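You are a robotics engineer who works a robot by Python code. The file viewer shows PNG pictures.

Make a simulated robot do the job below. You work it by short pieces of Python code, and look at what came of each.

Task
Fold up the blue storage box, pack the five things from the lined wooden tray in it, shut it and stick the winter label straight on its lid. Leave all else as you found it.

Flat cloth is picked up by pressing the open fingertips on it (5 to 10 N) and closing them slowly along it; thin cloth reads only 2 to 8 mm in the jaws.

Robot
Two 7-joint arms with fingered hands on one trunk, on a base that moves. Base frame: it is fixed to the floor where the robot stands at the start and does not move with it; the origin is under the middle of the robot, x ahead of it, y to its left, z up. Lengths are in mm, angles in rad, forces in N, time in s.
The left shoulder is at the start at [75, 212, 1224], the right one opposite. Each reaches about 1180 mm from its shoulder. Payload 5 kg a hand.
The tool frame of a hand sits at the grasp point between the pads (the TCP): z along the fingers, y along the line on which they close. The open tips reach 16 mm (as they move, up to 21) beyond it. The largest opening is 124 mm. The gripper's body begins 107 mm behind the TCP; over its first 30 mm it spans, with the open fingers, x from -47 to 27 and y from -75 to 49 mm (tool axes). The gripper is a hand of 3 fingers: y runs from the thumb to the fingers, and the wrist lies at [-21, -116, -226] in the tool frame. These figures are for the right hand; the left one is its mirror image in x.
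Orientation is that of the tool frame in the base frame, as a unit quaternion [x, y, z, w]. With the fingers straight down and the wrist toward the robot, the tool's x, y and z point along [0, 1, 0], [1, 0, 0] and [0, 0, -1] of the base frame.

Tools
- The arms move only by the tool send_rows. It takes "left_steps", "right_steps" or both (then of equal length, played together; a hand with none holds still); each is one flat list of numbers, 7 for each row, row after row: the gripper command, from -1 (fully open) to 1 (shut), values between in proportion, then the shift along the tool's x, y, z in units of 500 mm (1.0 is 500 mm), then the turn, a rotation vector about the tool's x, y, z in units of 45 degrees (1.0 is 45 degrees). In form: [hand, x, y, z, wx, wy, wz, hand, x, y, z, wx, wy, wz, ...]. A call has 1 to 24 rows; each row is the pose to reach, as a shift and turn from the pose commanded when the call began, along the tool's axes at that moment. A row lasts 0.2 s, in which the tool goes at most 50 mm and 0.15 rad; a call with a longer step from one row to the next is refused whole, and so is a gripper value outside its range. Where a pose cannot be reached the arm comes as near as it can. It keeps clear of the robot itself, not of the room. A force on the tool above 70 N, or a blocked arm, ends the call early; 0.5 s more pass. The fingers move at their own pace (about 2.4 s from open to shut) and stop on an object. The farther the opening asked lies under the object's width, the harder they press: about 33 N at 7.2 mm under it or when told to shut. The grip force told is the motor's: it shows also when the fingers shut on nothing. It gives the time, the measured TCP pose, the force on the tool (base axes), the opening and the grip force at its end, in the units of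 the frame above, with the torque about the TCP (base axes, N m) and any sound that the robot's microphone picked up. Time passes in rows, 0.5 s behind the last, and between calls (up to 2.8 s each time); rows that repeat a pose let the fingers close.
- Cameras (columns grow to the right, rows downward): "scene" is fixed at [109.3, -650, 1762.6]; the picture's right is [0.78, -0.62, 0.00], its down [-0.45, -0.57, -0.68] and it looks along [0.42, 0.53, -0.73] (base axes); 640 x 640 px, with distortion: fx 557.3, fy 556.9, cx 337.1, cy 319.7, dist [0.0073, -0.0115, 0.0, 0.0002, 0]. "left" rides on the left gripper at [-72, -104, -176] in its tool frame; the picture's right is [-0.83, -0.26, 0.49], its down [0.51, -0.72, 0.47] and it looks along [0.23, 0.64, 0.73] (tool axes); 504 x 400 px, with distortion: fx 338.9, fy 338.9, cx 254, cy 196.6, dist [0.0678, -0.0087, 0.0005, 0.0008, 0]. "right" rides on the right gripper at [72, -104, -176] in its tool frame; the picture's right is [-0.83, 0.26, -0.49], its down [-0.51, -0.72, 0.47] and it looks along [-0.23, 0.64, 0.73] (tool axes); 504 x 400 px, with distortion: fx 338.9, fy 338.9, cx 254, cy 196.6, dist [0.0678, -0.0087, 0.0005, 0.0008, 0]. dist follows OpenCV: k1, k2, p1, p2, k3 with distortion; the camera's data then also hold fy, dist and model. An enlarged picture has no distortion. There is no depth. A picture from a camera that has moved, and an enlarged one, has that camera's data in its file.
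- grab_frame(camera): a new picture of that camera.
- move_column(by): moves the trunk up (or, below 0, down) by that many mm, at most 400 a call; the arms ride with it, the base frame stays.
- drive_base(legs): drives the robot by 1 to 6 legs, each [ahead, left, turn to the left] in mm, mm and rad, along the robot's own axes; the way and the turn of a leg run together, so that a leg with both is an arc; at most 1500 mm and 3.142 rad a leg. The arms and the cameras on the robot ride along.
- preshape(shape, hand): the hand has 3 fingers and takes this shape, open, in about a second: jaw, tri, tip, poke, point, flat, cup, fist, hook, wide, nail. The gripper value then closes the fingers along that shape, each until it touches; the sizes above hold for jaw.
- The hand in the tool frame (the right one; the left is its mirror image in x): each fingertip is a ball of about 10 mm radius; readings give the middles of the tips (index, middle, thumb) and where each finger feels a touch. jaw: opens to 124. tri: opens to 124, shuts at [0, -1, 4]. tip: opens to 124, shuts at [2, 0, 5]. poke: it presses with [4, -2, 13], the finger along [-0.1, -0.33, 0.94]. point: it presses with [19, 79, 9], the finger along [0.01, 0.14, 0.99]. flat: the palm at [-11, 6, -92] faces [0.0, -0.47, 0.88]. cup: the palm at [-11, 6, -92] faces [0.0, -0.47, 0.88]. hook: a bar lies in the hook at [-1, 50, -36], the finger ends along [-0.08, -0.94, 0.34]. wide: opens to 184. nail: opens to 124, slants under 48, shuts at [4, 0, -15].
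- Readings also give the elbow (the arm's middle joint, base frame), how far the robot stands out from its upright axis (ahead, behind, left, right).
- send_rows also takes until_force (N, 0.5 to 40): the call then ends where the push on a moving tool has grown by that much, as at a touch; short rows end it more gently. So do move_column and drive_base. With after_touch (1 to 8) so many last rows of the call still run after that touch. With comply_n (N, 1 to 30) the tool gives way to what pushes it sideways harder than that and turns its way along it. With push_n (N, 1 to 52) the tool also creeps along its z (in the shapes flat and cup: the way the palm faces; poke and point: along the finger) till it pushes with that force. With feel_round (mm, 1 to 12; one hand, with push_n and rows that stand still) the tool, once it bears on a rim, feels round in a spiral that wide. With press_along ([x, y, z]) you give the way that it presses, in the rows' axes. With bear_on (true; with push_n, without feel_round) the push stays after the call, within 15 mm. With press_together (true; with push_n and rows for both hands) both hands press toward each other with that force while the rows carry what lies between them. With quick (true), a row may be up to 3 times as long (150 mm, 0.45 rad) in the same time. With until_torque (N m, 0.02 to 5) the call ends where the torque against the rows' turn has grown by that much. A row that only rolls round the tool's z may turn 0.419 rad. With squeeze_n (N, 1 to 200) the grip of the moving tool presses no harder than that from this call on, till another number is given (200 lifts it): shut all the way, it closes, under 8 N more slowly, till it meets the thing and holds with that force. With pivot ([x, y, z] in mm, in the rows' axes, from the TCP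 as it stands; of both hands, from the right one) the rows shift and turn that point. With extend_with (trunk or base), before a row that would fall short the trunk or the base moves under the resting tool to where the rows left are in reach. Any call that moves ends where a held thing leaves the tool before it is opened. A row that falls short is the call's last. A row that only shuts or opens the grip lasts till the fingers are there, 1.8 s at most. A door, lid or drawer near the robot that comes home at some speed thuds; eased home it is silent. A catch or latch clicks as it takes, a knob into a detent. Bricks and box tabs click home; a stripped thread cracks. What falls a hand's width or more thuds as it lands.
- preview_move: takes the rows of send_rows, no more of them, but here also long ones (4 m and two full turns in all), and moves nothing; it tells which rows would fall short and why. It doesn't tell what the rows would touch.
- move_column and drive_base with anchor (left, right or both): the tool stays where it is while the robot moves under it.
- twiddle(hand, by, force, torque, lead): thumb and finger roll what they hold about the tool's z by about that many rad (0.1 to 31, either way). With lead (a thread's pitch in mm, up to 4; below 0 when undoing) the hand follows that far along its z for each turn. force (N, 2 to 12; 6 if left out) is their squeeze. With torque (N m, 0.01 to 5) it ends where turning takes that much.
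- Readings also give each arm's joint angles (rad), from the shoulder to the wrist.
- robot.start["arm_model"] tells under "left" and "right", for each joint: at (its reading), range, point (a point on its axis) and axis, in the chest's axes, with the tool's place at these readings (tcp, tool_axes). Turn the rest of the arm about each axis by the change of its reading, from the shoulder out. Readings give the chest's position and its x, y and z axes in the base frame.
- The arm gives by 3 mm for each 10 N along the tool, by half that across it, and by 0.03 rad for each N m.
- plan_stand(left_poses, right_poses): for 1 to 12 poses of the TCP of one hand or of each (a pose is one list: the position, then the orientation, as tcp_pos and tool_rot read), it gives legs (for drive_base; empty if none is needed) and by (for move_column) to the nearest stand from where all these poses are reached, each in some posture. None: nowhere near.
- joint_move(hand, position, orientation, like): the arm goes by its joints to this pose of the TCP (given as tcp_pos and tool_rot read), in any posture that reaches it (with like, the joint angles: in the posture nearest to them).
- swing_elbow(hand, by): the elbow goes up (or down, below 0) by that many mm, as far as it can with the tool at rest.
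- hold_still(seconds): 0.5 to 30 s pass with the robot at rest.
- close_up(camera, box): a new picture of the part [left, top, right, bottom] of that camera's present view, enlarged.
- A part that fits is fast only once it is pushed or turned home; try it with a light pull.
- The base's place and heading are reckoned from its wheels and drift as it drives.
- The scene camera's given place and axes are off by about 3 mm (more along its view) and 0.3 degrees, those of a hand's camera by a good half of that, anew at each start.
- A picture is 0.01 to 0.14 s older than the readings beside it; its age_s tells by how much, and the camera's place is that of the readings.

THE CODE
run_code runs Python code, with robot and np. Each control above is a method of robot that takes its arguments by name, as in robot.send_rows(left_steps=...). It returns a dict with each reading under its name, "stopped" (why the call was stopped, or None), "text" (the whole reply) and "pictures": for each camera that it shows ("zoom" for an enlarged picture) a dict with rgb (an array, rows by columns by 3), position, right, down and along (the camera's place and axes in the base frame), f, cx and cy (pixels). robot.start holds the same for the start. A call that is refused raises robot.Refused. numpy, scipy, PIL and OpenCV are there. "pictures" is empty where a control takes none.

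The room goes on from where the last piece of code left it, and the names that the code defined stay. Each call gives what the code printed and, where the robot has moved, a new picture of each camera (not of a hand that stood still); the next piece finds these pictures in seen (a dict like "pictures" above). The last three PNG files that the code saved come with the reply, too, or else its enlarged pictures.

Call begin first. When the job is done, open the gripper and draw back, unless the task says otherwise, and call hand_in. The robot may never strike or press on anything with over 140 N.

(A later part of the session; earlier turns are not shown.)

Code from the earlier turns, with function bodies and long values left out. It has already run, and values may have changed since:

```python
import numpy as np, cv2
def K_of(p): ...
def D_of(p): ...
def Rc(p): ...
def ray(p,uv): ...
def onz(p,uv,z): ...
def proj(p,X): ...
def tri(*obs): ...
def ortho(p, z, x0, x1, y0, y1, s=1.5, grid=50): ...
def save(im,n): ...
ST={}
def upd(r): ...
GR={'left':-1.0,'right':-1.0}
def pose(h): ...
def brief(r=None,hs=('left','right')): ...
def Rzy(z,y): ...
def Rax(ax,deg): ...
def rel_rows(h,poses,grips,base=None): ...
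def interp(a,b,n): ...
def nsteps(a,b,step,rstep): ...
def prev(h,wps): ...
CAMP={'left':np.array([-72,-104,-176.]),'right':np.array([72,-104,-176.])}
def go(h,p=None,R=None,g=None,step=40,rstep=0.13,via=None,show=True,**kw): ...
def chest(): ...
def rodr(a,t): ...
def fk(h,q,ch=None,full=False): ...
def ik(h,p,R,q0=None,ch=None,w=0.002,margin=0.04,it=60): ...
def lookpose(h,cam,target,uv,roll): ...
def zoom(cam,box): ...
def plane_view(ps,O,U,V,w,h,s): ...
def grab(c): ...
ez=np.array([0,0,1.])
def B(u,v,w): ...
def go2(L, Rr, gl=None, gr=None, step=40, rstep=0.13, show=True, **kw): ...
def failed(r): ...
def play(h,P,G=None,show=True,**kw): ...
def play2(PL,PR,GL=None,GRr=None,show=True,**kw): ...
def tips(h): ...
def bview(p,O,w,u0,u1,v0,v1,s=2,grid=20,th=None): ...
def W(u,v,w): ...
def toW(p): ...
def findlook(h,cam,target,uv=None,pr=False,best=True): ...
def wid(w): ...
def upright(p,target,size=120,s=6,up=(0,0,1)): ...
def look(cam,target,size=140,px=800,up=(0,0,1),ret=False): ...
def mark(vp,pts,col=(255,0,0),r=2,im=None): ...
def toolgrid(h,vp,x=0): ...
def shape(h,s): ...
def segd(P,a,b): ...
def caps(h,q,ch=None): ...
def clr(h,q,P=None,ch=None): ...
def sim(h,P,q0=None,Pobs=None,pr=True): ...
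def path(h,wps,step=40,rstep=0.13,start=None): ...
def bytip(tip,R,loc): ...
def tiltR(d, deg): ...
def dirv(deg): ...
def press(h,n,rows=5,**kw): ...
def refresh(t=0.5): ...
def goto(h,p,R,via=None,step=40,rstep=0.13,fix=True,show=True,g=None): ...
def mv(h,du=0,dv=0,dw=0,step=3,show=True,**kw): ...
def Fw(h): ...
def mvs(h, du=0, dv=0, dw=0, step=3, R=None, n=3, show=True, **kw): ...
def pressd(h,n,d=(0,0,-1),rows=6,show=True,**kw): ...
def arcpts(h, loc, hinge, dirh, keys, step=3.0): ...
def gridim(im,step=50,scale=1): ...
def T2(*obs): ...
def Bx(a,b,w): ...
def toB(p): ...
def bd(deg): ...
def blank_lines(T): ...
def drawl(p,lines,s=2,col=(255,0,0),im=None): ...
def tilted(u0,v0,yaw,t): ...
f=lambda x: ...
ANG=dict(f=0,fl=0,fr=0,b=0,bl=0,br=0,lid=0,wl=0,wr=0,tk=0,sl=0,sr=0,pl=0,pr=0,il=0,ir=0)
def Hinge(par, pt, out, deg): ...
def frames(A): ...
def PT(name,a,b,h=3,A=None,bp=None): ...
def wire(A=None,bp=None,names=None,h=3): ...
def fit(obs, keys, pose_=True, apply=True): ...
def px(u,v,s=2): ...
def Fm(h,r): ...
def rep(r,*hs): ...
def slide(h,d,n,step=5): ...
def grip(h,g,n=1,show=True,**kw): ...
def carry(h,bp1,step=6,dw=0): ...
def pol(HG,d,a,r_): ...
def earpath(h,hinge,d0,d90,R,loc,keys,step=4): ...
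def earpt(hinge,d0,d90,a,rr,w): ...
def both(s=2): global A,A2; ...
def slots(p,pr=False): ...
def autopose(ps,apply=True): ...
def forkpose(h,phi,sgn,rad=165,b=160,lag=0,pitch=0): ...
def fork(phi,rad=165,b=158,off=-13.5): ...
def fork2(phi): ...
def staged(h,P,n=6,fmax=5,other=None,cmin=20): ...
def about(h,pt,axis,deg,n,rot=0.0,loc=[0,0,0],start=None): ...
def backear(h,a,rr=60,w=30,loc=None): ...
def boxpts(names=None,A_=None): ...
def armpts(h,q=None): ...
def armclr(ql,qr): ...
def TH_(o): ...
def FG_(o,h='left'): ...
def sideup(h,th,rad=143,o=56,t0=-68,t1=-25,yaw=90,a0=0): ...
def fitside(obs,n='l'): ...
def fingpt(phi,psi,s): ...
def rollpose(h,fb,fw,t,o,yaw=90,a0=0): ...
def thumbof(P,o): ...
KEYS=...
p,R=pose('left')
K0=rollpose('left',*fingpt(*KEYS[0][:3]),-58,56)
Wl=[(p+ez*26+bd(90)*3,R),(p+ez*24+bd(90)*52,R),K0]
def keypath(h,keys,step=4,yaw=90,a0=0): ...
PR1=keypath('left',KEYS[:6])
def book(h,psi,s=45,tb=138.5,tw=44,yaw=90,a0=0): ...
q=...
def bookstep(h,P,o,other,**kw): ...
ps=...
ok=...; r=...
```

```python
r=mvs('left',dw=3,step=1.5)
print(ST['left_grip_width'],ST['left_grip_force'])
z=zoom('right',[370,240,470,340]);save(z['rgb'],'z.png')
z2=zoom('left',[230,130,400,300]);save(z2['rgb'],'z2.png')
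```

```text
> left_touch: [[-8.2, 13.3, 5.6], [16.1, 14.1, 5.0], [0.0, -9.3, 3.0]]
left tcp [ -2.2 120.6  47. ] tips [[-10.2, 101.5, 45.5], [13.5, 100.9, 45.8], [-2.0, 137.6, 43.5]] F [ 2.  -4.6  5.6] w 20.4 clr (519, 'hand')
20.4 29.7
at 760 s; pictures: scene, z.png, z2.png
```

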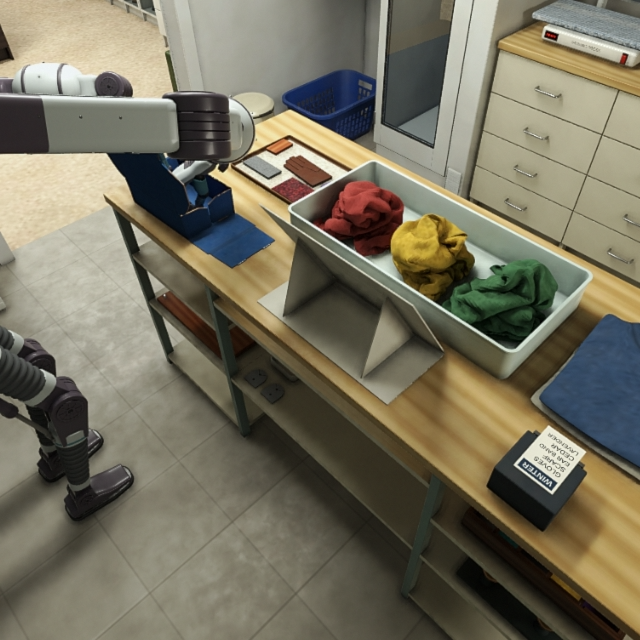

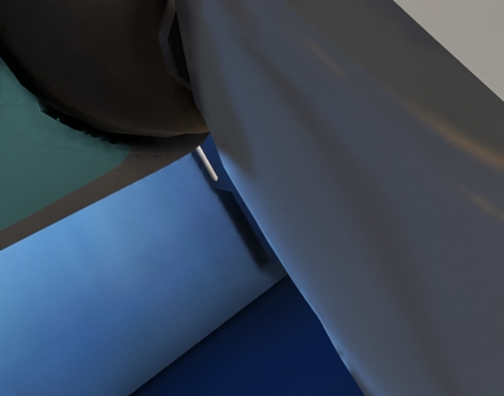

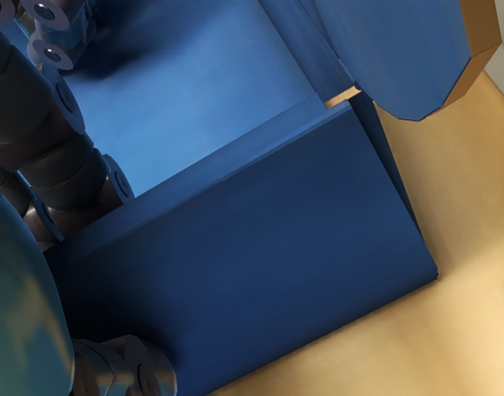

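```python
def rollthumb(h,deg,dw=0,db=0,n=3):
    sg=1 if h=='left' else -1
    p,R=pose(h);t=tips(h)[2];P=[]
    for k in np.arange(1,n+1)/n:
        Q=Rax(bd(0),-sg*deg*k);P.append((t+Q@(p-t)+k*(ez*dw+bd(90*sg)*db),Q@R))
    r=play(h,P+[P[-1]]*3,show=False);rep(r,h);print('   gf',ST[h+'_grip_force'],'tilt',np.degrees(np.arcsin(-pose(h)[1][2,1])).round(1));return r
r=rollthumb('left',4,dw=1)
r=rollthumb('left',4,dw=0.5)
both()
```

```text
> left_touch: [[-7.2, 12.8, 5.0], [16.1, 11.8, 3.3], [-0.7, -8.2, 2.6]]
left tcp [ -3.2 121.9  46.6] tips [[-11.1, 102.0, 44.7], [12.7, 103.4, 46.1], [-2.6, 136.5, 43.0]] F [ 2.1 -2.6  0.1] w 19.9 clr (525, 'hand')
   gf 29.9 tilt -7.9
  > left_touch: [[-7.8, 9.9, 4.5], [15.0, 9.7, 3.4], [-1.1, -7.2, 2.6]]
left tcp [ -2.8 123.3  47.4] tips [[-10.6, 105.6, 47.1], [12.1, 106.1, 48.5], [-3.1, 137.8, 42.3]] F [ 1.4 -0.6 -0.5] w 18.5 clr (534, 'hand')
   gf 25.5 tilt -11.8
at 764 s; pictures: scene, left, a.png, b.png
```

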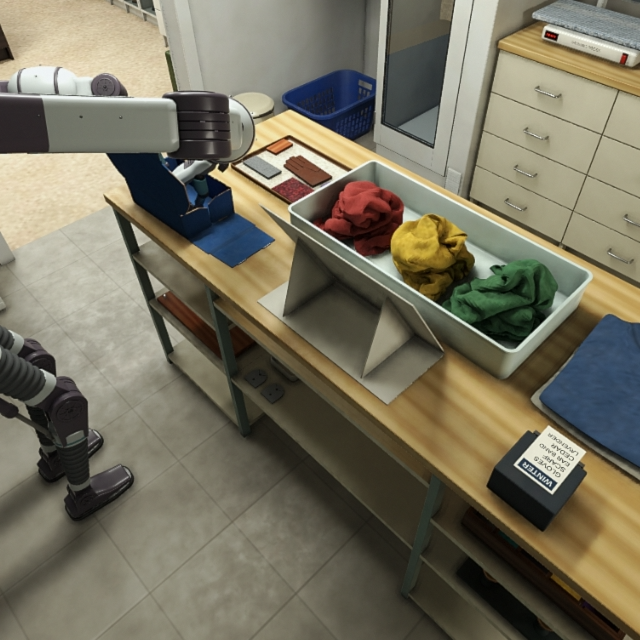

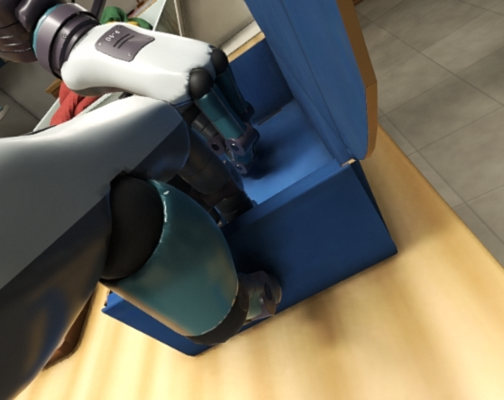

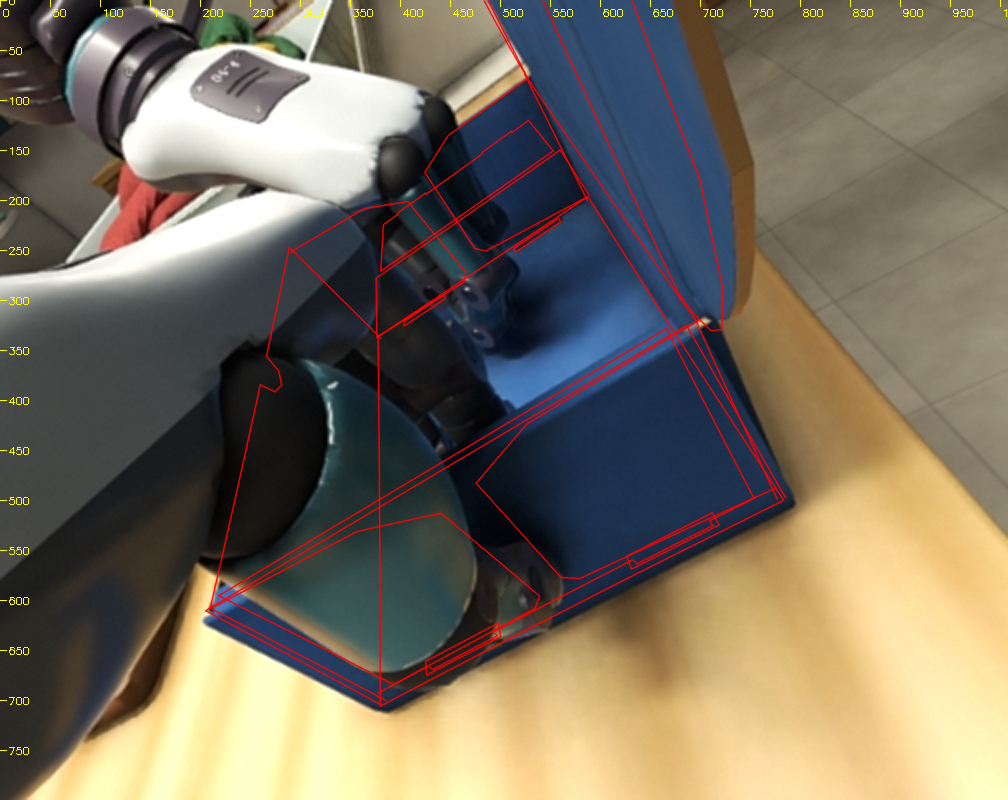

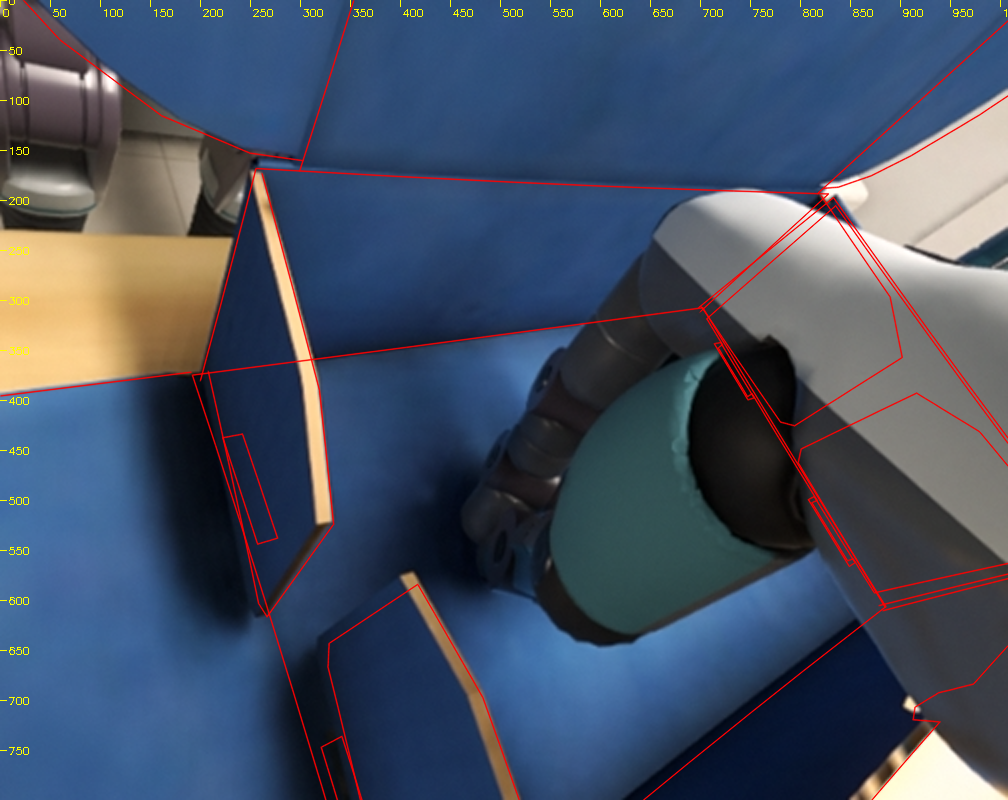

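```python
r=grip('left',1.0,n=4,squeeze_n=32)
print(r['text'][-500:])
print([k for k in r.keys()])
```

```text
> left_touch: [[-8.0, 4.7, 2.5], [15.3, 5.7, -0.5], [0.4, -4.5, 4.2]]
left tcp [ -4.6 124.5  46.1] tips [[-13.3, 112.4, 45.3], [10.4, 111.5, 46.6], [-5.1, 135.3, 41.6]] F [ 1.2  2.  -0.9] w 11.8 clr (535, 'hand')
  gf 31.7
_fingertips: [[7.0, 3.3, 3.8], [-14.9, 2.3, 3.7], [-2.9, -6.1, 1.8]]
right_joint angles: [1.609, 0.504, -1.984, 1.41, 2.225, -1.089, -1.798]
right_elbow: [486.6, 237.5, 1265.2]
left joints allow a turn about the tool's z of: [2.443, -2.618]
trunk travel left (down, up): [-538.0, 25.0]
robot x, y, heading: [-7.3, 594.0, 0.115]
stands out: [763.0, 260.0, 631.0, 508.0]
chest position: [-4.6, 595.8, 1360.4]
chest axes: [[0.9691, 0.1167, -0.2174], [-0.1196, 0.9928, -0.0004], [0.2158, 0.0264, 0.9761]]
['stopped', 'text', 'time_s', 'left_tcp_pos', 'left_tool_rot', 'left_ft_force', 'left_mean force', 'left_torque', 'left_grip_width', 'left_grip_force', 'left_shape', 'left_fingertips', 'left_touch', 'left_joint angles', 'left_elbow', 'right_tcp_pos', 'right_tool_rot', 'right_ft_force', 'right_mean force', 'right_still pressing with', 'right_torque', 'right_grip_width', 'right_grip_force', 'right_shape', 'right_fingertips', 'right_joint angles', 'right_elbow', "left joints allow a turn about the tool's z of", 'trunk travel left (down, up)', 'robot x, y, heading', 'stands out', 'chest position', 'chest axes', 'pictures']
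at 765 s; pictures: scene, left
```

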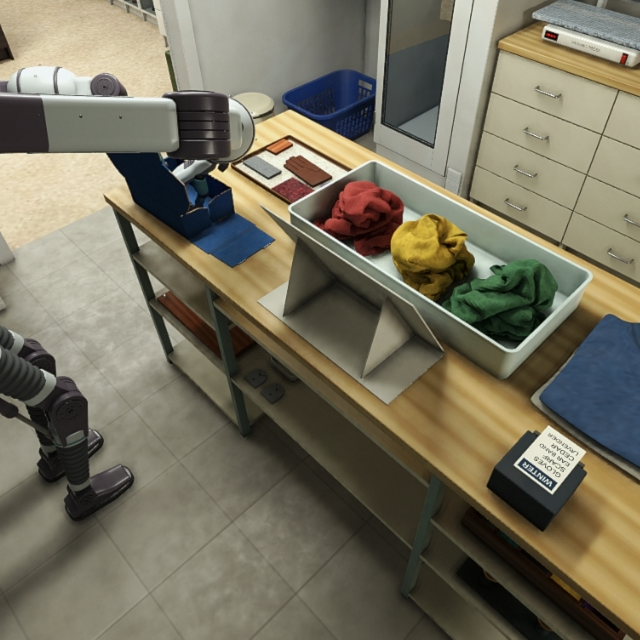

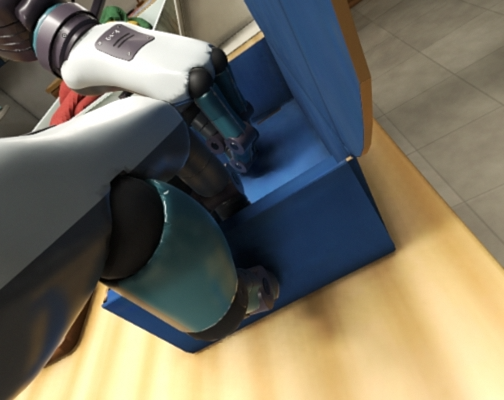

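```python
print(r['text'][:900])
r=grip('left',1.0,n=4)
print(r['text'][:700])
z2=zoom('left',[230,110,410,300]);save(z2['rgb'],'z2.png')
z=zoom('right',[380,60,470,150]);save(z['rgb'],'z.png')
```

```text
time_s: 764.5
left_tcp_pos: [558.6, 788.3, 846.1]
left_tool_rot: [0.991, 0.081, 0.007, 0.102]
left_ft_force: [-0.1, 3.8, 0.6]
left_mean force: [0.95, 2.14, -0.93]
left_torque: [0.06, 0.06, 0.02]
left_grip_width: 11.8
left_grip_force: 31.7
left_shape: jaw
left_fingertips: [[-8.7, 11.7, 3.3], [15.0, 12.9, 2.1], [-0.5, -11.5, 2.2]]
left_touch: [[-8.0, 4.7, 2.5], [15.3, 5.7, -0.5], [0.4, -4.5, 4.2]]
left_joint angles: [0.794, 0.792, -0.848, 1.702, 1.651, -1.056, -1.063]
left_elbow: [165.7, 1152.1, 1073.1]
right_tcp_pos: [590.6, 610.7, 817.8]
right_tool_rot: [-0.454, 0.891, 0.002, -0.003]
right_ft_force: [-2.4, -2.9, 23.8]
right_mean force: [-3.37, -1.65, 23.26]
right_still pressing with: 22
right_torque: [-0.22, 0.28, 0.0]
right_grip_width: 0.0
right_grip_force: 30.2
right_shape: jaw
right_fingertips: [[7.0, 3.3, 3.8], [-14.9, 2.3, 3.7], [-2.9, -6.1, 1.8]]
right_joint angles: [1.609, 0.504, 
  > left_touch: [[-8.3, 5.4, 2.0], [15.4, 7.0, -0.5], [-0.1, -5.1, 4.2]]
left tcp [ -4.6 124.5  46.5] tips [[-13.3, 112.4, 45.7], [10.4, 111.5, 47.0], [-5.1, 135.3, 42.0]] F [ 1.1  4.1 -0. ] w 11.1 clr (535, 'hand')
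  gf 32.3
time_s: 765.4
left_tcp_pos: [558.6, 788.3, 846.5]
left_tool_rot: [0.991, 0.081, 0.007, 0.102]
left_ft_force: [0.9, 5.0, 1.2]
left_mean force: [0.62, 4.21, -0.03]
left_torque: [0.1, 0.03, -0.04]
left_grip_width: 11.1
left_grip_force: 32.3
left_shape: jaw
left_fingertips: [[-8.7, 11.7, 3.3], [15.0, 12.9, 2.1], [-0.5, -11.5, 2.2]]
left_touch: [[-8.3, 5.4, 2.0], [15.4, 7.0, -0.5], [-0.1, -5.1, 4.2]]
left_joint angles: [0.794, 0.792, -0.848, 1.703, 1.651, -1.056, -1.063]
left_elbow: [165.7, 1152.1, 1073.1]
right_tcp_pos: [590.7, 610.6, 817.9]
right_tool_rot: [-0.454, 0.891, 0.002, -0.002]
right_ft_force: [-2.6, -1.8, 20.5]
right_mean force: [-2.97, -2.21, 22.0]
right_still pressing with: 22
right
at 765 s; pictures: scene, z2.png, z.png
```

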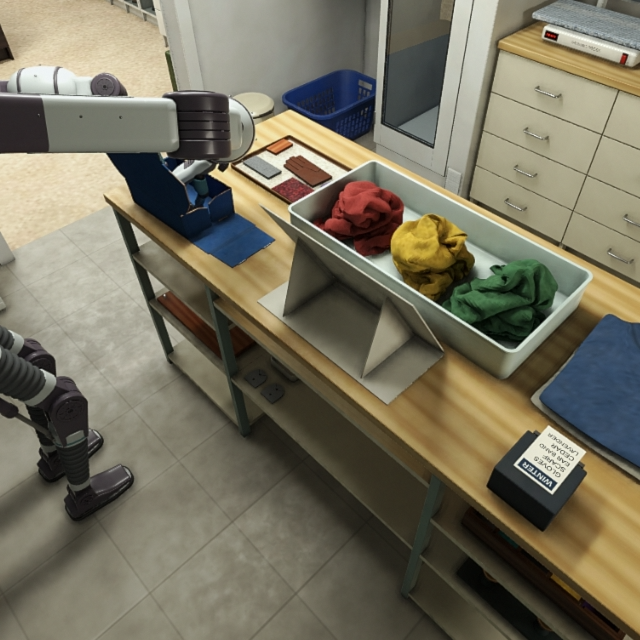

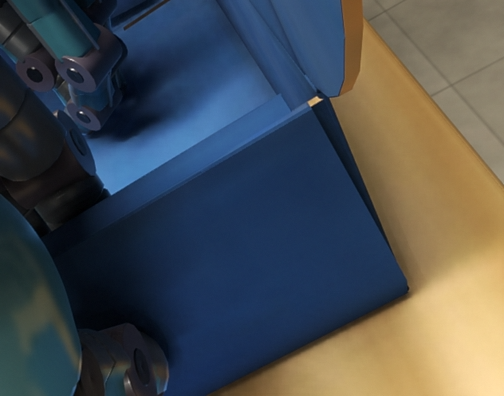

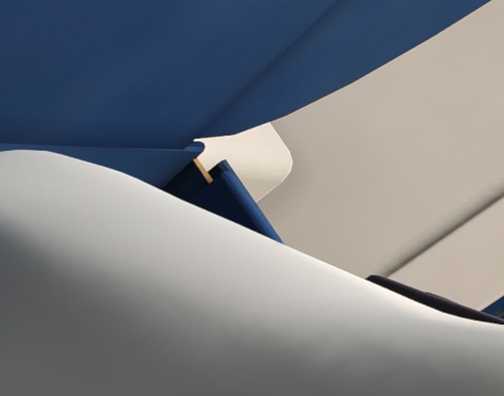

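```python
def snd(r): return [(k,v) for k,v in r.items() if any(w in k.lower() for w in('sound','heard','micro','hear'))]
r=rollthumb('left',3.5,db=0.8);print(snd(r),r['text'][:60])
r=rollthumb('left',-5,db=0.3);print(snd(r),r['text'][:60])
r=rollthumb('left',-5);print(snd(r),r['text'][:60])
```

```text
> left_touch: [[-7.8, 5.8, 2.5], [14.8, 6.0, 0.0], [-0.1, -4.7, 3.7]]
left tcp [ -4.9 125.1  46. ] tips [[-13.6, 112.9, 45.9], [10.1, 112.1, 47.3], [-5.4, 135.6, 40.9]] F [1.3 3.7 0.2] w 11.5 clr (542, 'hand')
   gf 32.0 tilt -15.2
[] time_s: 766.7
left_tcp_pos: [558.2, 788.8, 846.0]
left_tool_
  > left_touch: [[-8.9, 4.9, 1.9], [14.9, 6.7, 0.4], [-0.1, -4.8, 3.7]]
left tcp [ -3.8 126.1  46.4] tips [[-12.5, 114.0, 45.3], [11.2, 113.1, 46.7], [-4.3, 137.0, 42.1]] F [ 0.5  4.5 -0.3] w 11.3 clr (533, 'hand')
   gf 32.2 tilt -10.6
[] time_s: 768.0
left_tcp_pos: [559.1, 790.0, 846.4]
left_tool_
  > left_touch: [[-8.1, 5.1, 3.1], [14.8, 5.1, 0.7], [0.4, -5.4, 2.9]]
left tcp [ -4.1 124.3  46.1] tips [[-12.9, 112.3, 44.0], [9.9, 111.8, 44.5], [-4.6, 135.5, 42.8]] F [1.4 4.7 0.2] w 10.3 clr (524, 'hand')
   gf 31.9 tilt -5.6
[] time_s: 769.3
left_tcp_pos: [559.1, 788.1, 846.1]
left_tool_
at 769 s; pictures: scene, left
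```

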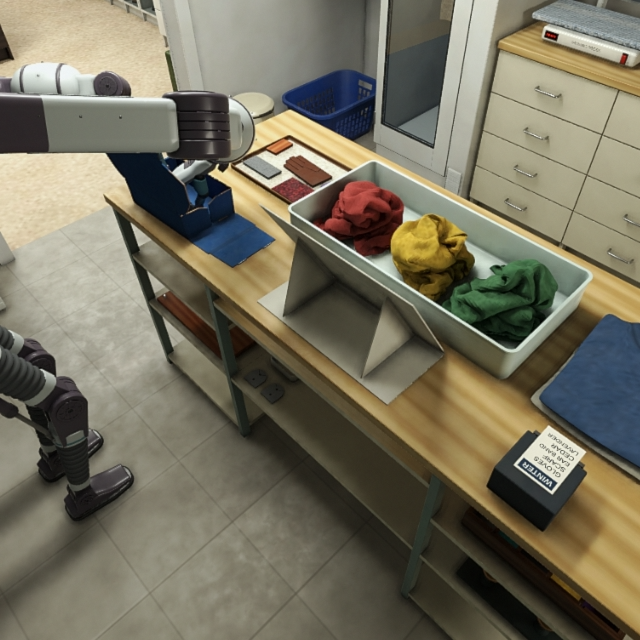

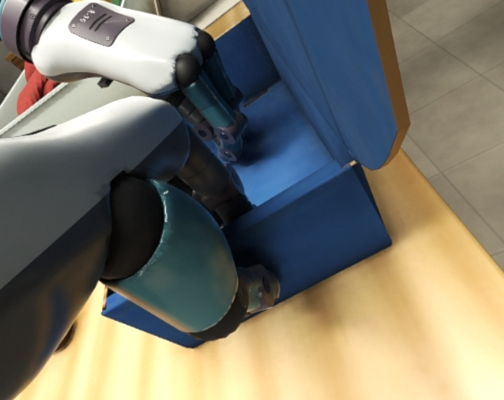

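```python
p,R=pose('right')
Rl=tiltR(bd(95),0)
Wh=[(p+ez*15,R),(Bx(15,-50,110),tiltR(bd(125),0)),(Bx(45,-40,125),Rl)]
q=sim('right',path('right',Wh));print(armclr(ST['left_joint angles'],q),clr('right',q,boxpts(['lid','tk','wl','wr'])))
pp,RR=Wh[-1];print('cam',toB(pp+RR@CAMP['right']))
r=goto('right',*Wh[-1],via=Wh[:-1],step=15)
rep(r,'left')
both()
```

```text
right err 0.1 0.0 clear (106, 'fore2') q [ 1.8   0.62 -2.04  1.61  2.22 -0.7  -1.13] elbow [ 475.97  187.99 1346.1 ]
(93, 'hand', 'hand') (69, 'cam')
cam [ -17.66 -149.88  301.  ]
  > left_touch: [[-8.1, 4.6, 2.8], [14.8, 4.7, 1.2], [0.7, -3.6, 2.8]]
right tcp [ 45.7 -40.8 125.6] tips [[38.2, -37.0, 121.6], [60.4, -37.2, 121.9], [49.2, -46.6, 123.8]] F [ 0.1 -0.5  0. ] w 0.0 clr (141, 'fore2')
  > left_touch: [[-8.1, 4.6, 2.8], [14.8, 4.7, 1.2], [0.7, -3.6, 2.8]]
left tcp [ -3.6 122.8  46.7] tips [[-12.3, 110.9, 44.6], [10.5, 110.4, 45.1], [-4.6, 134.2, 44.2]] F [-0.1  0.1 -0.1] w 10.4 clr (520, 'hand')
at 773 s; pictures: scene, right, a.png, b.png
```

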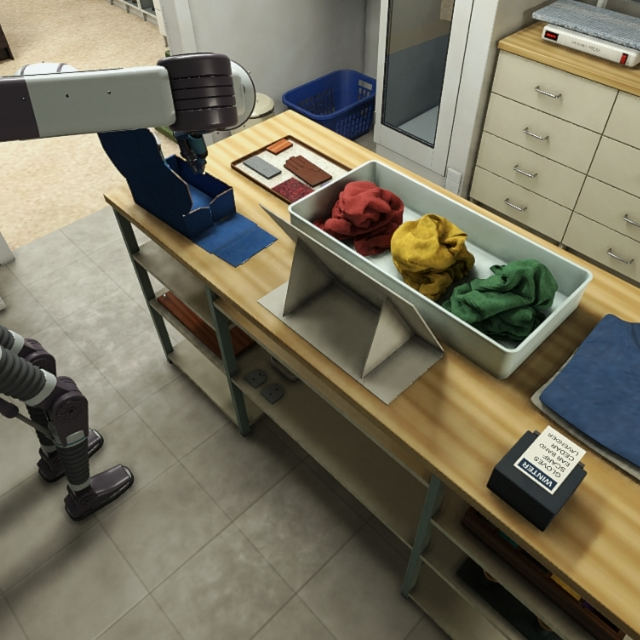

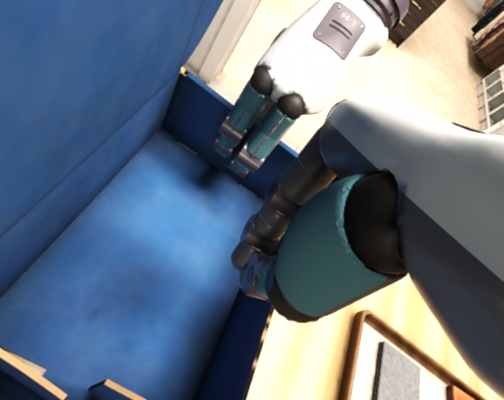

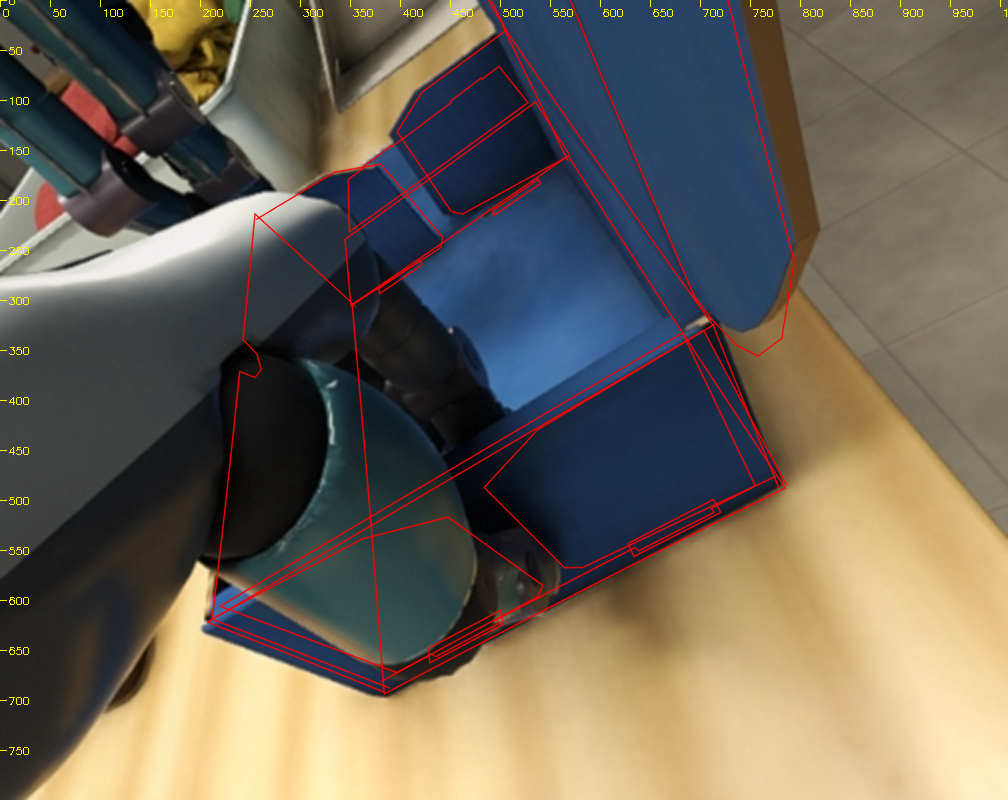

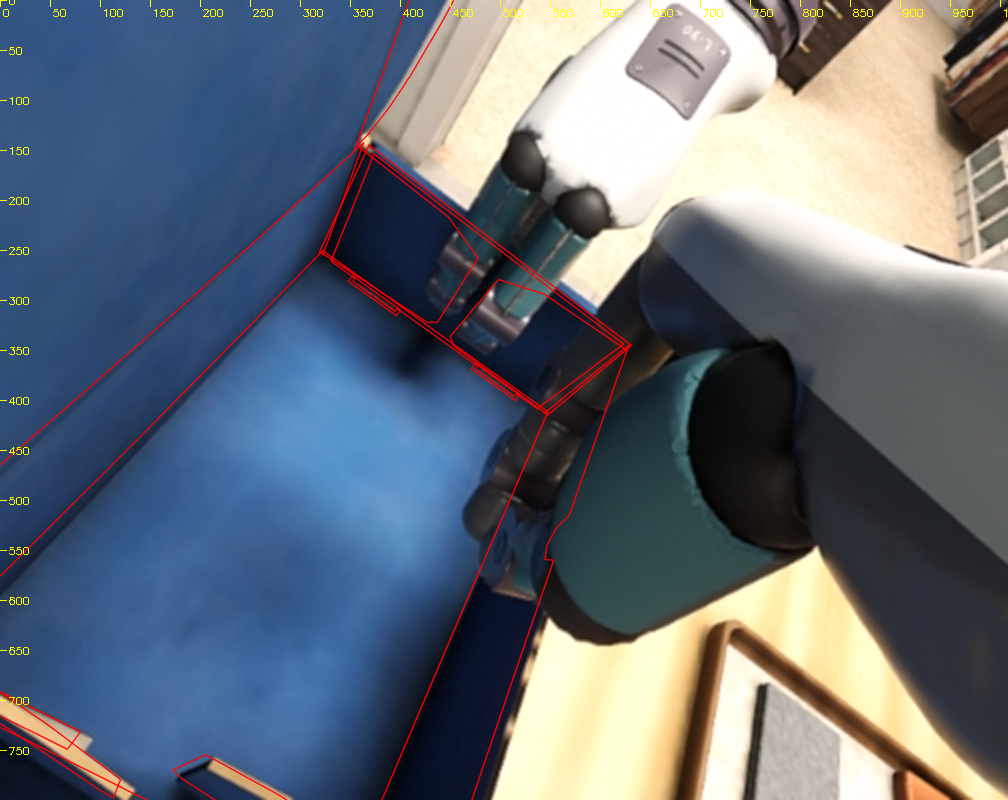

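```python
z=zoom('right',[150,110,280,213]);im=np.clip(z['rgb'].astype(float)*2.0,0,255).astype(np.uint8);save(cv2.resize(im,None,fx=2,fy=2,interpolation=cv2.INTER_CUBIC),'z.png')
z1=zoom('right',[155,55,235,118]);im=np.clip(z1['rgb'].astype(float)*1.6,0,255).astype(np.uint8);save(cv2.resize(im,None,fx=2,fy=2,interpolation=cv2.INTER_CUBIC),'z1.png')
z2=zoom('left',[310,130,394,197]);save(cv2.resize(z2['rgb'],None,fx=2,fy=2,interpolation=cv2.INTER_CUBIC),'z2.png')
```

```text
at 773 s; pictures: z.png, z1.png, z2.png
```

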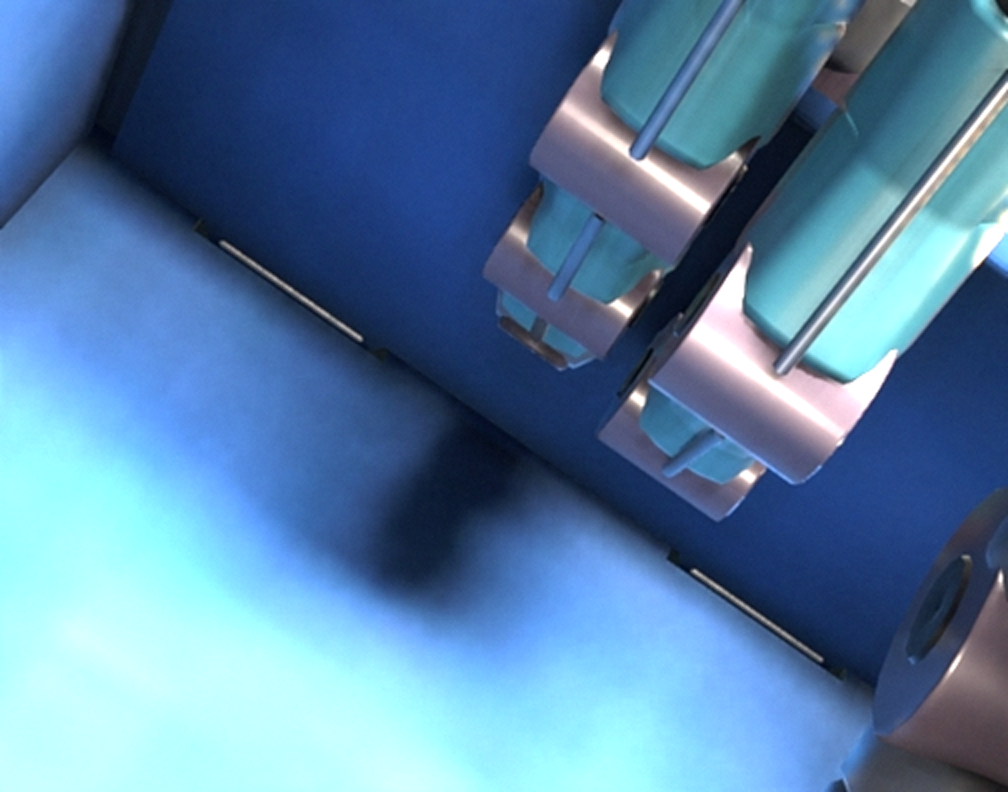

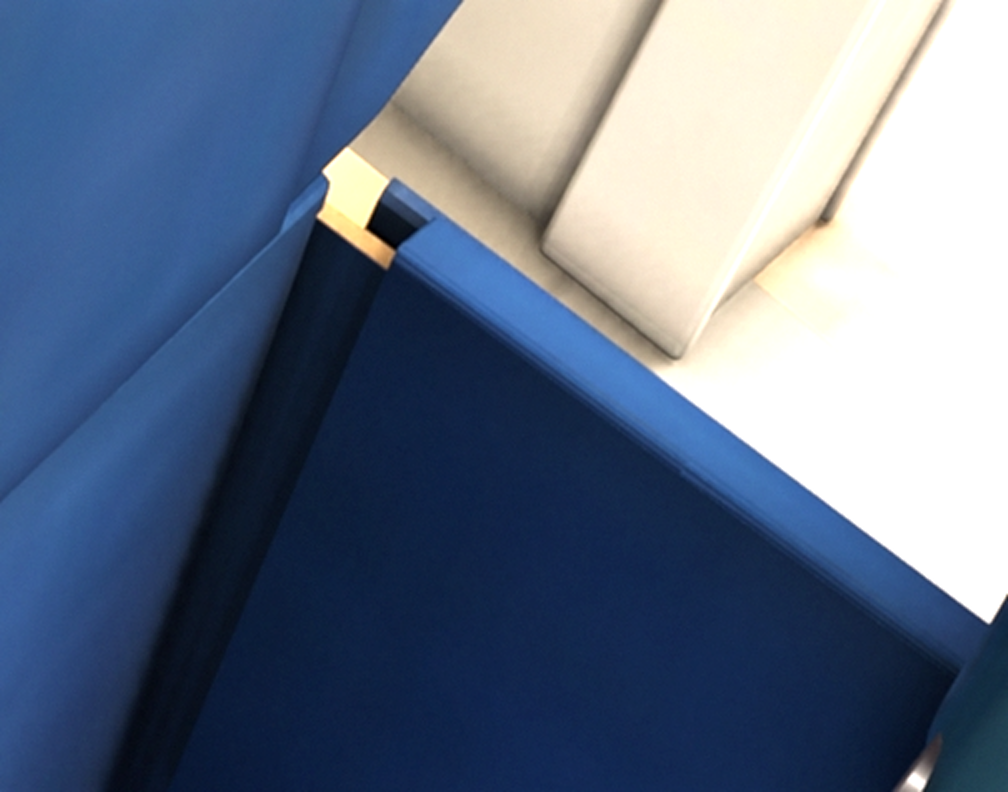

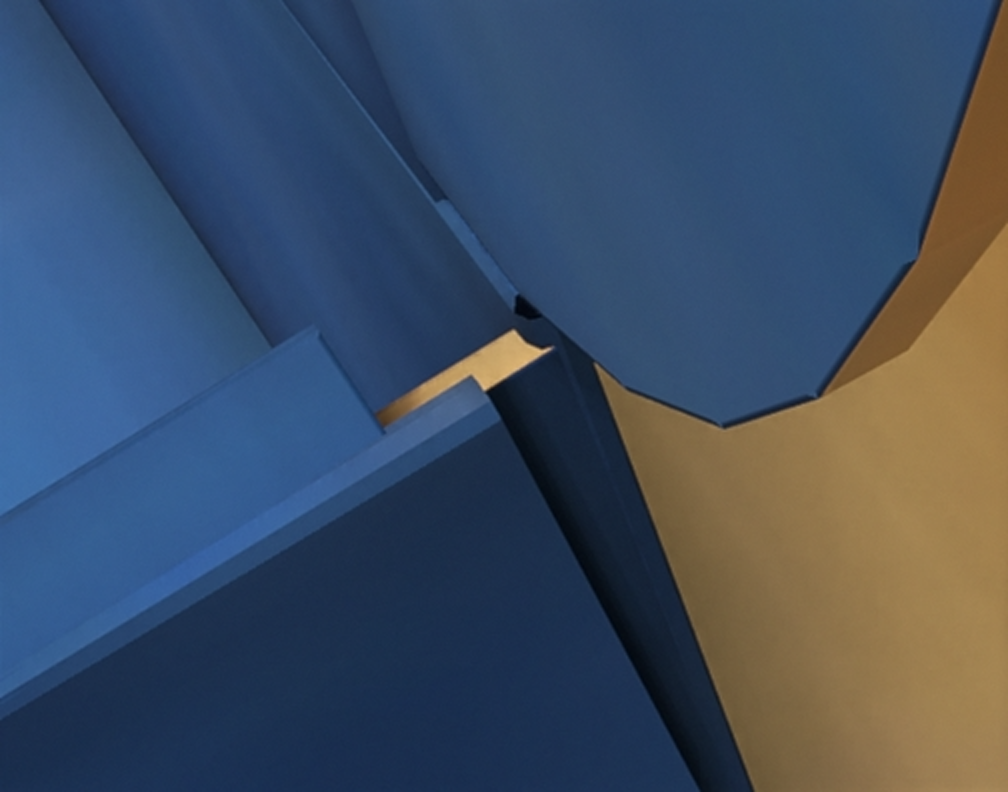

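```python
r=rollthumb('left',-4,dw=-1);print(snd(r),r['text'][:40])
r=rollthumb('left',-3,dw=-1);print(snd(r),r['text'][:40])
z=zoom('right',[150,110,280,213]);im=np.clip(z['rgb'].astype(float)*2.0,0,255).astype(np.uint8);save(cv2.resize(im,None,fx=2,fy=2,interpolation=cv2.INTER_CUBIC),'z.png')
```

```text
> left_touch: [[-7.6, 5.4, 4.5], [14.9, 4.7, 2.1], [-0.3, -3.7, 1.3]]
left tcp [ -3.2 122.4  46.6] tips [[-12.0, 110.6, 43.7], [10.8, 110.1, 44.2], [-3.0, 134.5, 44.0]] F [ 1.  -0.9  2.9] w 10.4 clr (513, 'hand')
   gf 32.1 tilt -1.6
[] time_s: 774.7
left_tcp_pos: [560.3, 786.
  > left_touch: [[-7.9, 5.1, 3.8], [15.1, 5.5, 2.3], [0.2, -3.9, 2.1]]
left tcp [ -2.6 121.5  45.8] tips [[-11.3, 109.8, 42.3], [11.5, 109.3, 42.8], [-2.4, 133.7, 43.7]] F [ 1.2 -1.5  5.6] w 10.7 clr (508, 'hand')
   gf 32.2 tilt 1.1
[] time_s: 776.0
left_tcp_pos: [561.1, 785.
at 776 s; pictures: scene, left, z.png
```

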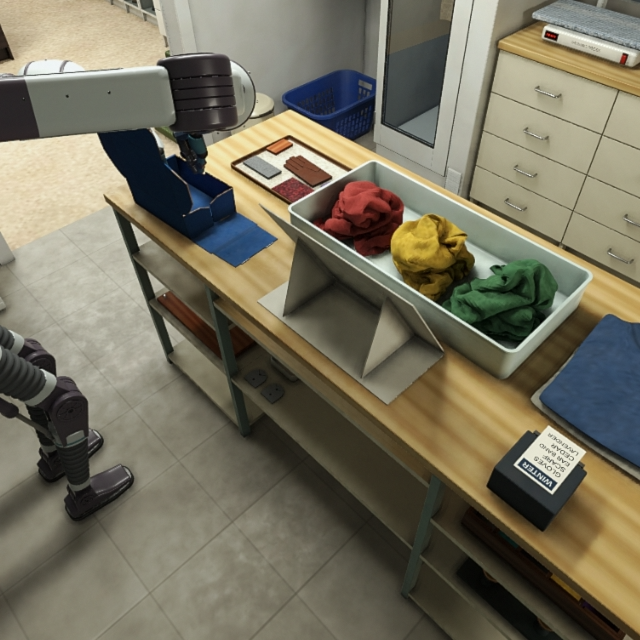

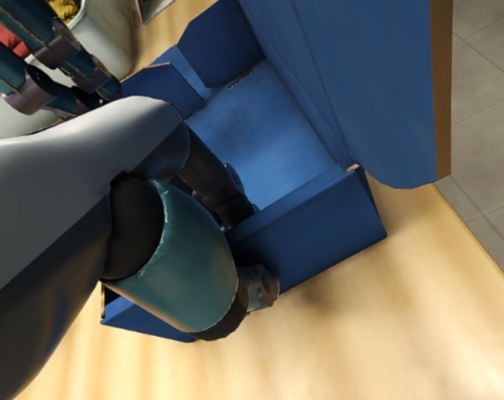

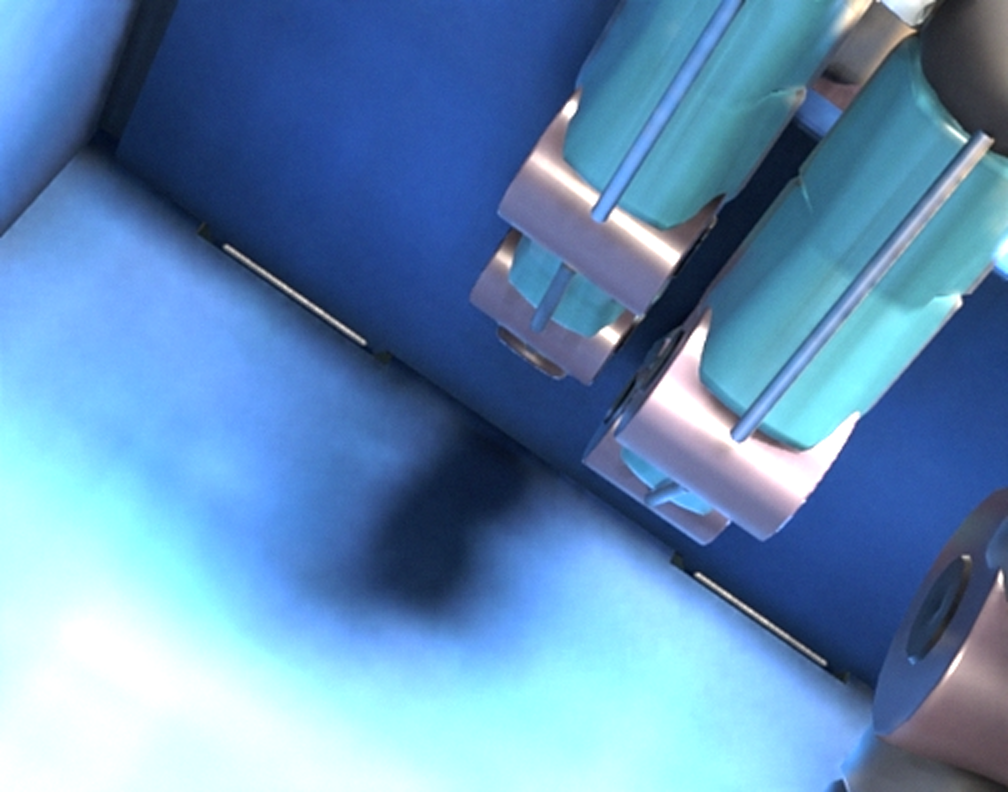

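```python
r=grip('left',1.0,n=3,squeeze_n=7);print(snd(r))
p,R=pose('left')
R2=tiltR(bd(-90),-2)
P=path('left',[(p-ez*24,R2)],step=2)
r,ok=staged('left',P,n=4,fmax=14);print(snd(r),ST['left_grip_width'])
r=mvs('left',dw=1.5);print(snd(r))
r=grip('left',1.0,n=5,squeeze_n=40);print(snd(r),r['text'][:40])
z=zoom('right',[150,110,280,213]);im=np.clip(z['rgb'].astype(float)*2.0,0,255).astype(np.uint8);save(cv2.resize(im,None,fx=2,fy=2,interpolation=cv2.INTER_CUBIC),'z.png')
```

```text
> left_touch: [[-7.6, 6.8, 3.7], [14.7, 5.8, 2.8], [0.0, -3.6, 2.6]]
left tcp [ -2.8 122.9  45.1] tips [[-11.0, 109.3, 40.8], [12.4, 107.9, 41.3], [-2.7, 135.2, 43.1]] F [ 1.2 -0.5  5.1] w 13.5 clr (508, 'hand')
  gf 7.7
[]
4 / 12 F [-0.1  0.1  5.9] ['left_touch: [[-8.2, 6.0, 4.2], [15.1, 5.0, 2.8], [1.4, -3.3, 2.5]]']  510
8 / 12 F [0.3 1.6 5.2] ['left_touch: [[-8.5, 6.0, 3.2], [15.0, 5.0, 3.0], [-0.1, -3.5, 3.0]]']  513
12 / 12 F [0.7 2.3 4.8] ['left_touch: [[-8.8, 4.5, 3.9], [15.0, 5.0, 2.8], [-0.5, -3.9, 3.5]]']  514
[] 11.2
  > left_touch: [[-7.9, 5.8, 3.4], [14.8, 5.2, 2.9], [1.0, -4.4, 2.7]]
left tcp [ -3.5 122.9  22.6] tips [[-12.0, 110.1, 19.2], [11.3, 110.0, 20.3], [-3.3, 135.6, 19.0]] F [0.5 1.  2.6] w 10.8 clr (513, 'hand')
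[]
  > left_touch: [[-7.1, 6.3, 3.7], [15.6, 5.2, 2.7], [0.8, -4.4, 3.0]]
left tcp [ -4.8 120.6  22.1] tips [[-11.6, 108.3, 19.1], [10.1, 108.6, 19.1], [-5.5, 131.7, 19.9]] F [-0.1  1.3  2.6] w 7.4 clr (514, 'hand')
  gf 33.0
[] time_s: 783.1
left_tcp_pos: [559.0, 784.
at 783 s; pictures: scene, left, z.png
```

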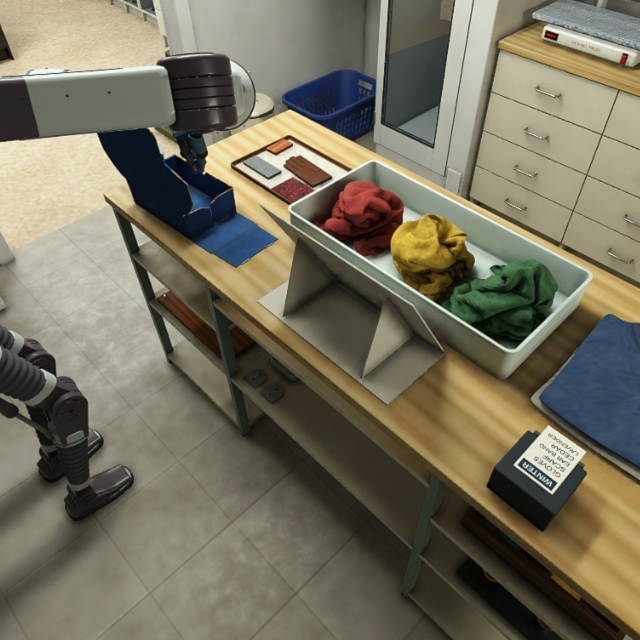

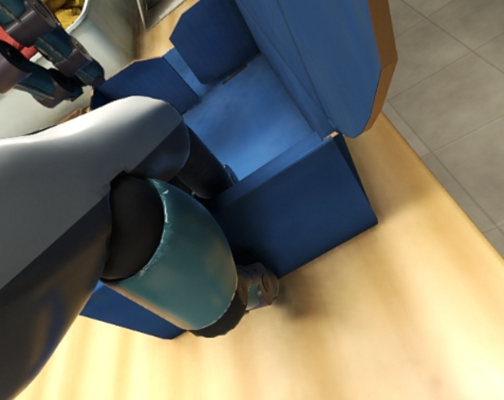

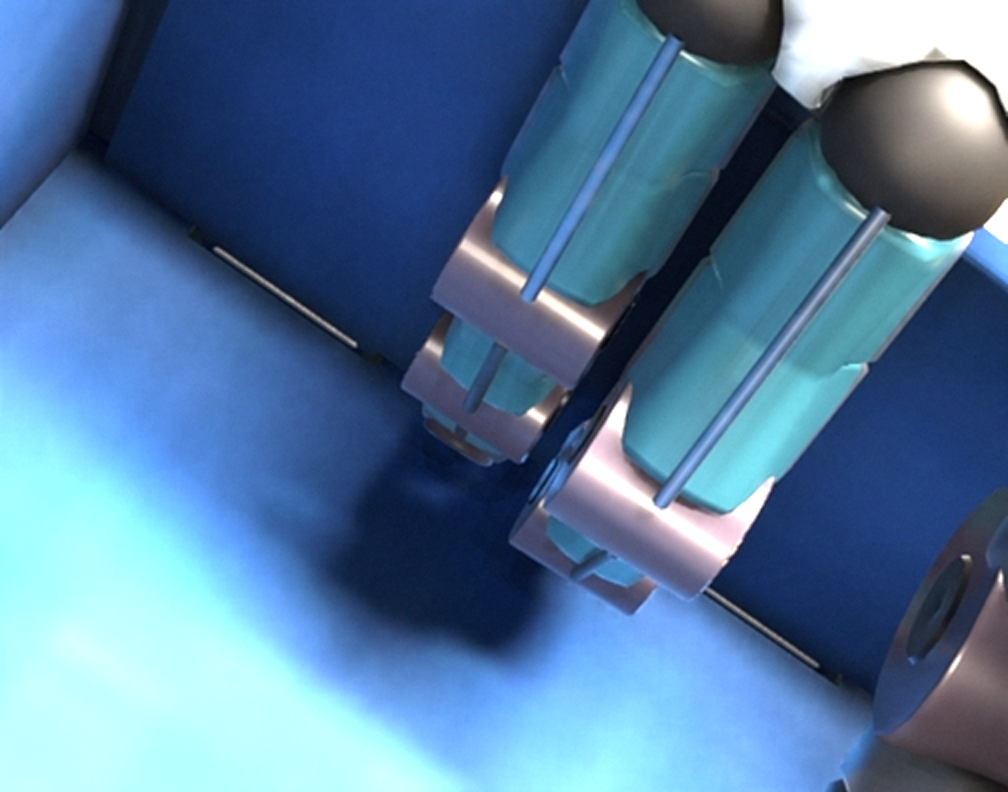

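```python
SND=[]
_upd=upd
def upd(r):
    for ln in r['text'].split('\n'):
        if any(w in ln.lower() for w in('sound','heard','click','thud','crack','microphone')): SND.append((r.get('time_s'),ln));print('SOUND',ln)
    return _upd(r)
r=mvs('left',dw=1.2,show=False)
r=grip('left',wid(28),n=5)
z=zoom('right',[150,110,280,213]);im=np.clip(z['rgb'].astype(float)*2.0,0,255).astype(np.uint8);save(cv2.resize(im,None,fx=2,fy=2,interpolation=cv2.INTER_CUBIC),'z.png')
```

```text
left tcp [ -4.5 123.   22.1] tips [[-12.4, 100.4, 17.9], [11.4, 98.9, 17.6], [-5.0, 147.7, 17.2]] F [-0.1 -0.2  0.8] w 27.6 clr (515, 'hand')
  gf 0.1
at 787 s; pictures: scene, left, z.png
```

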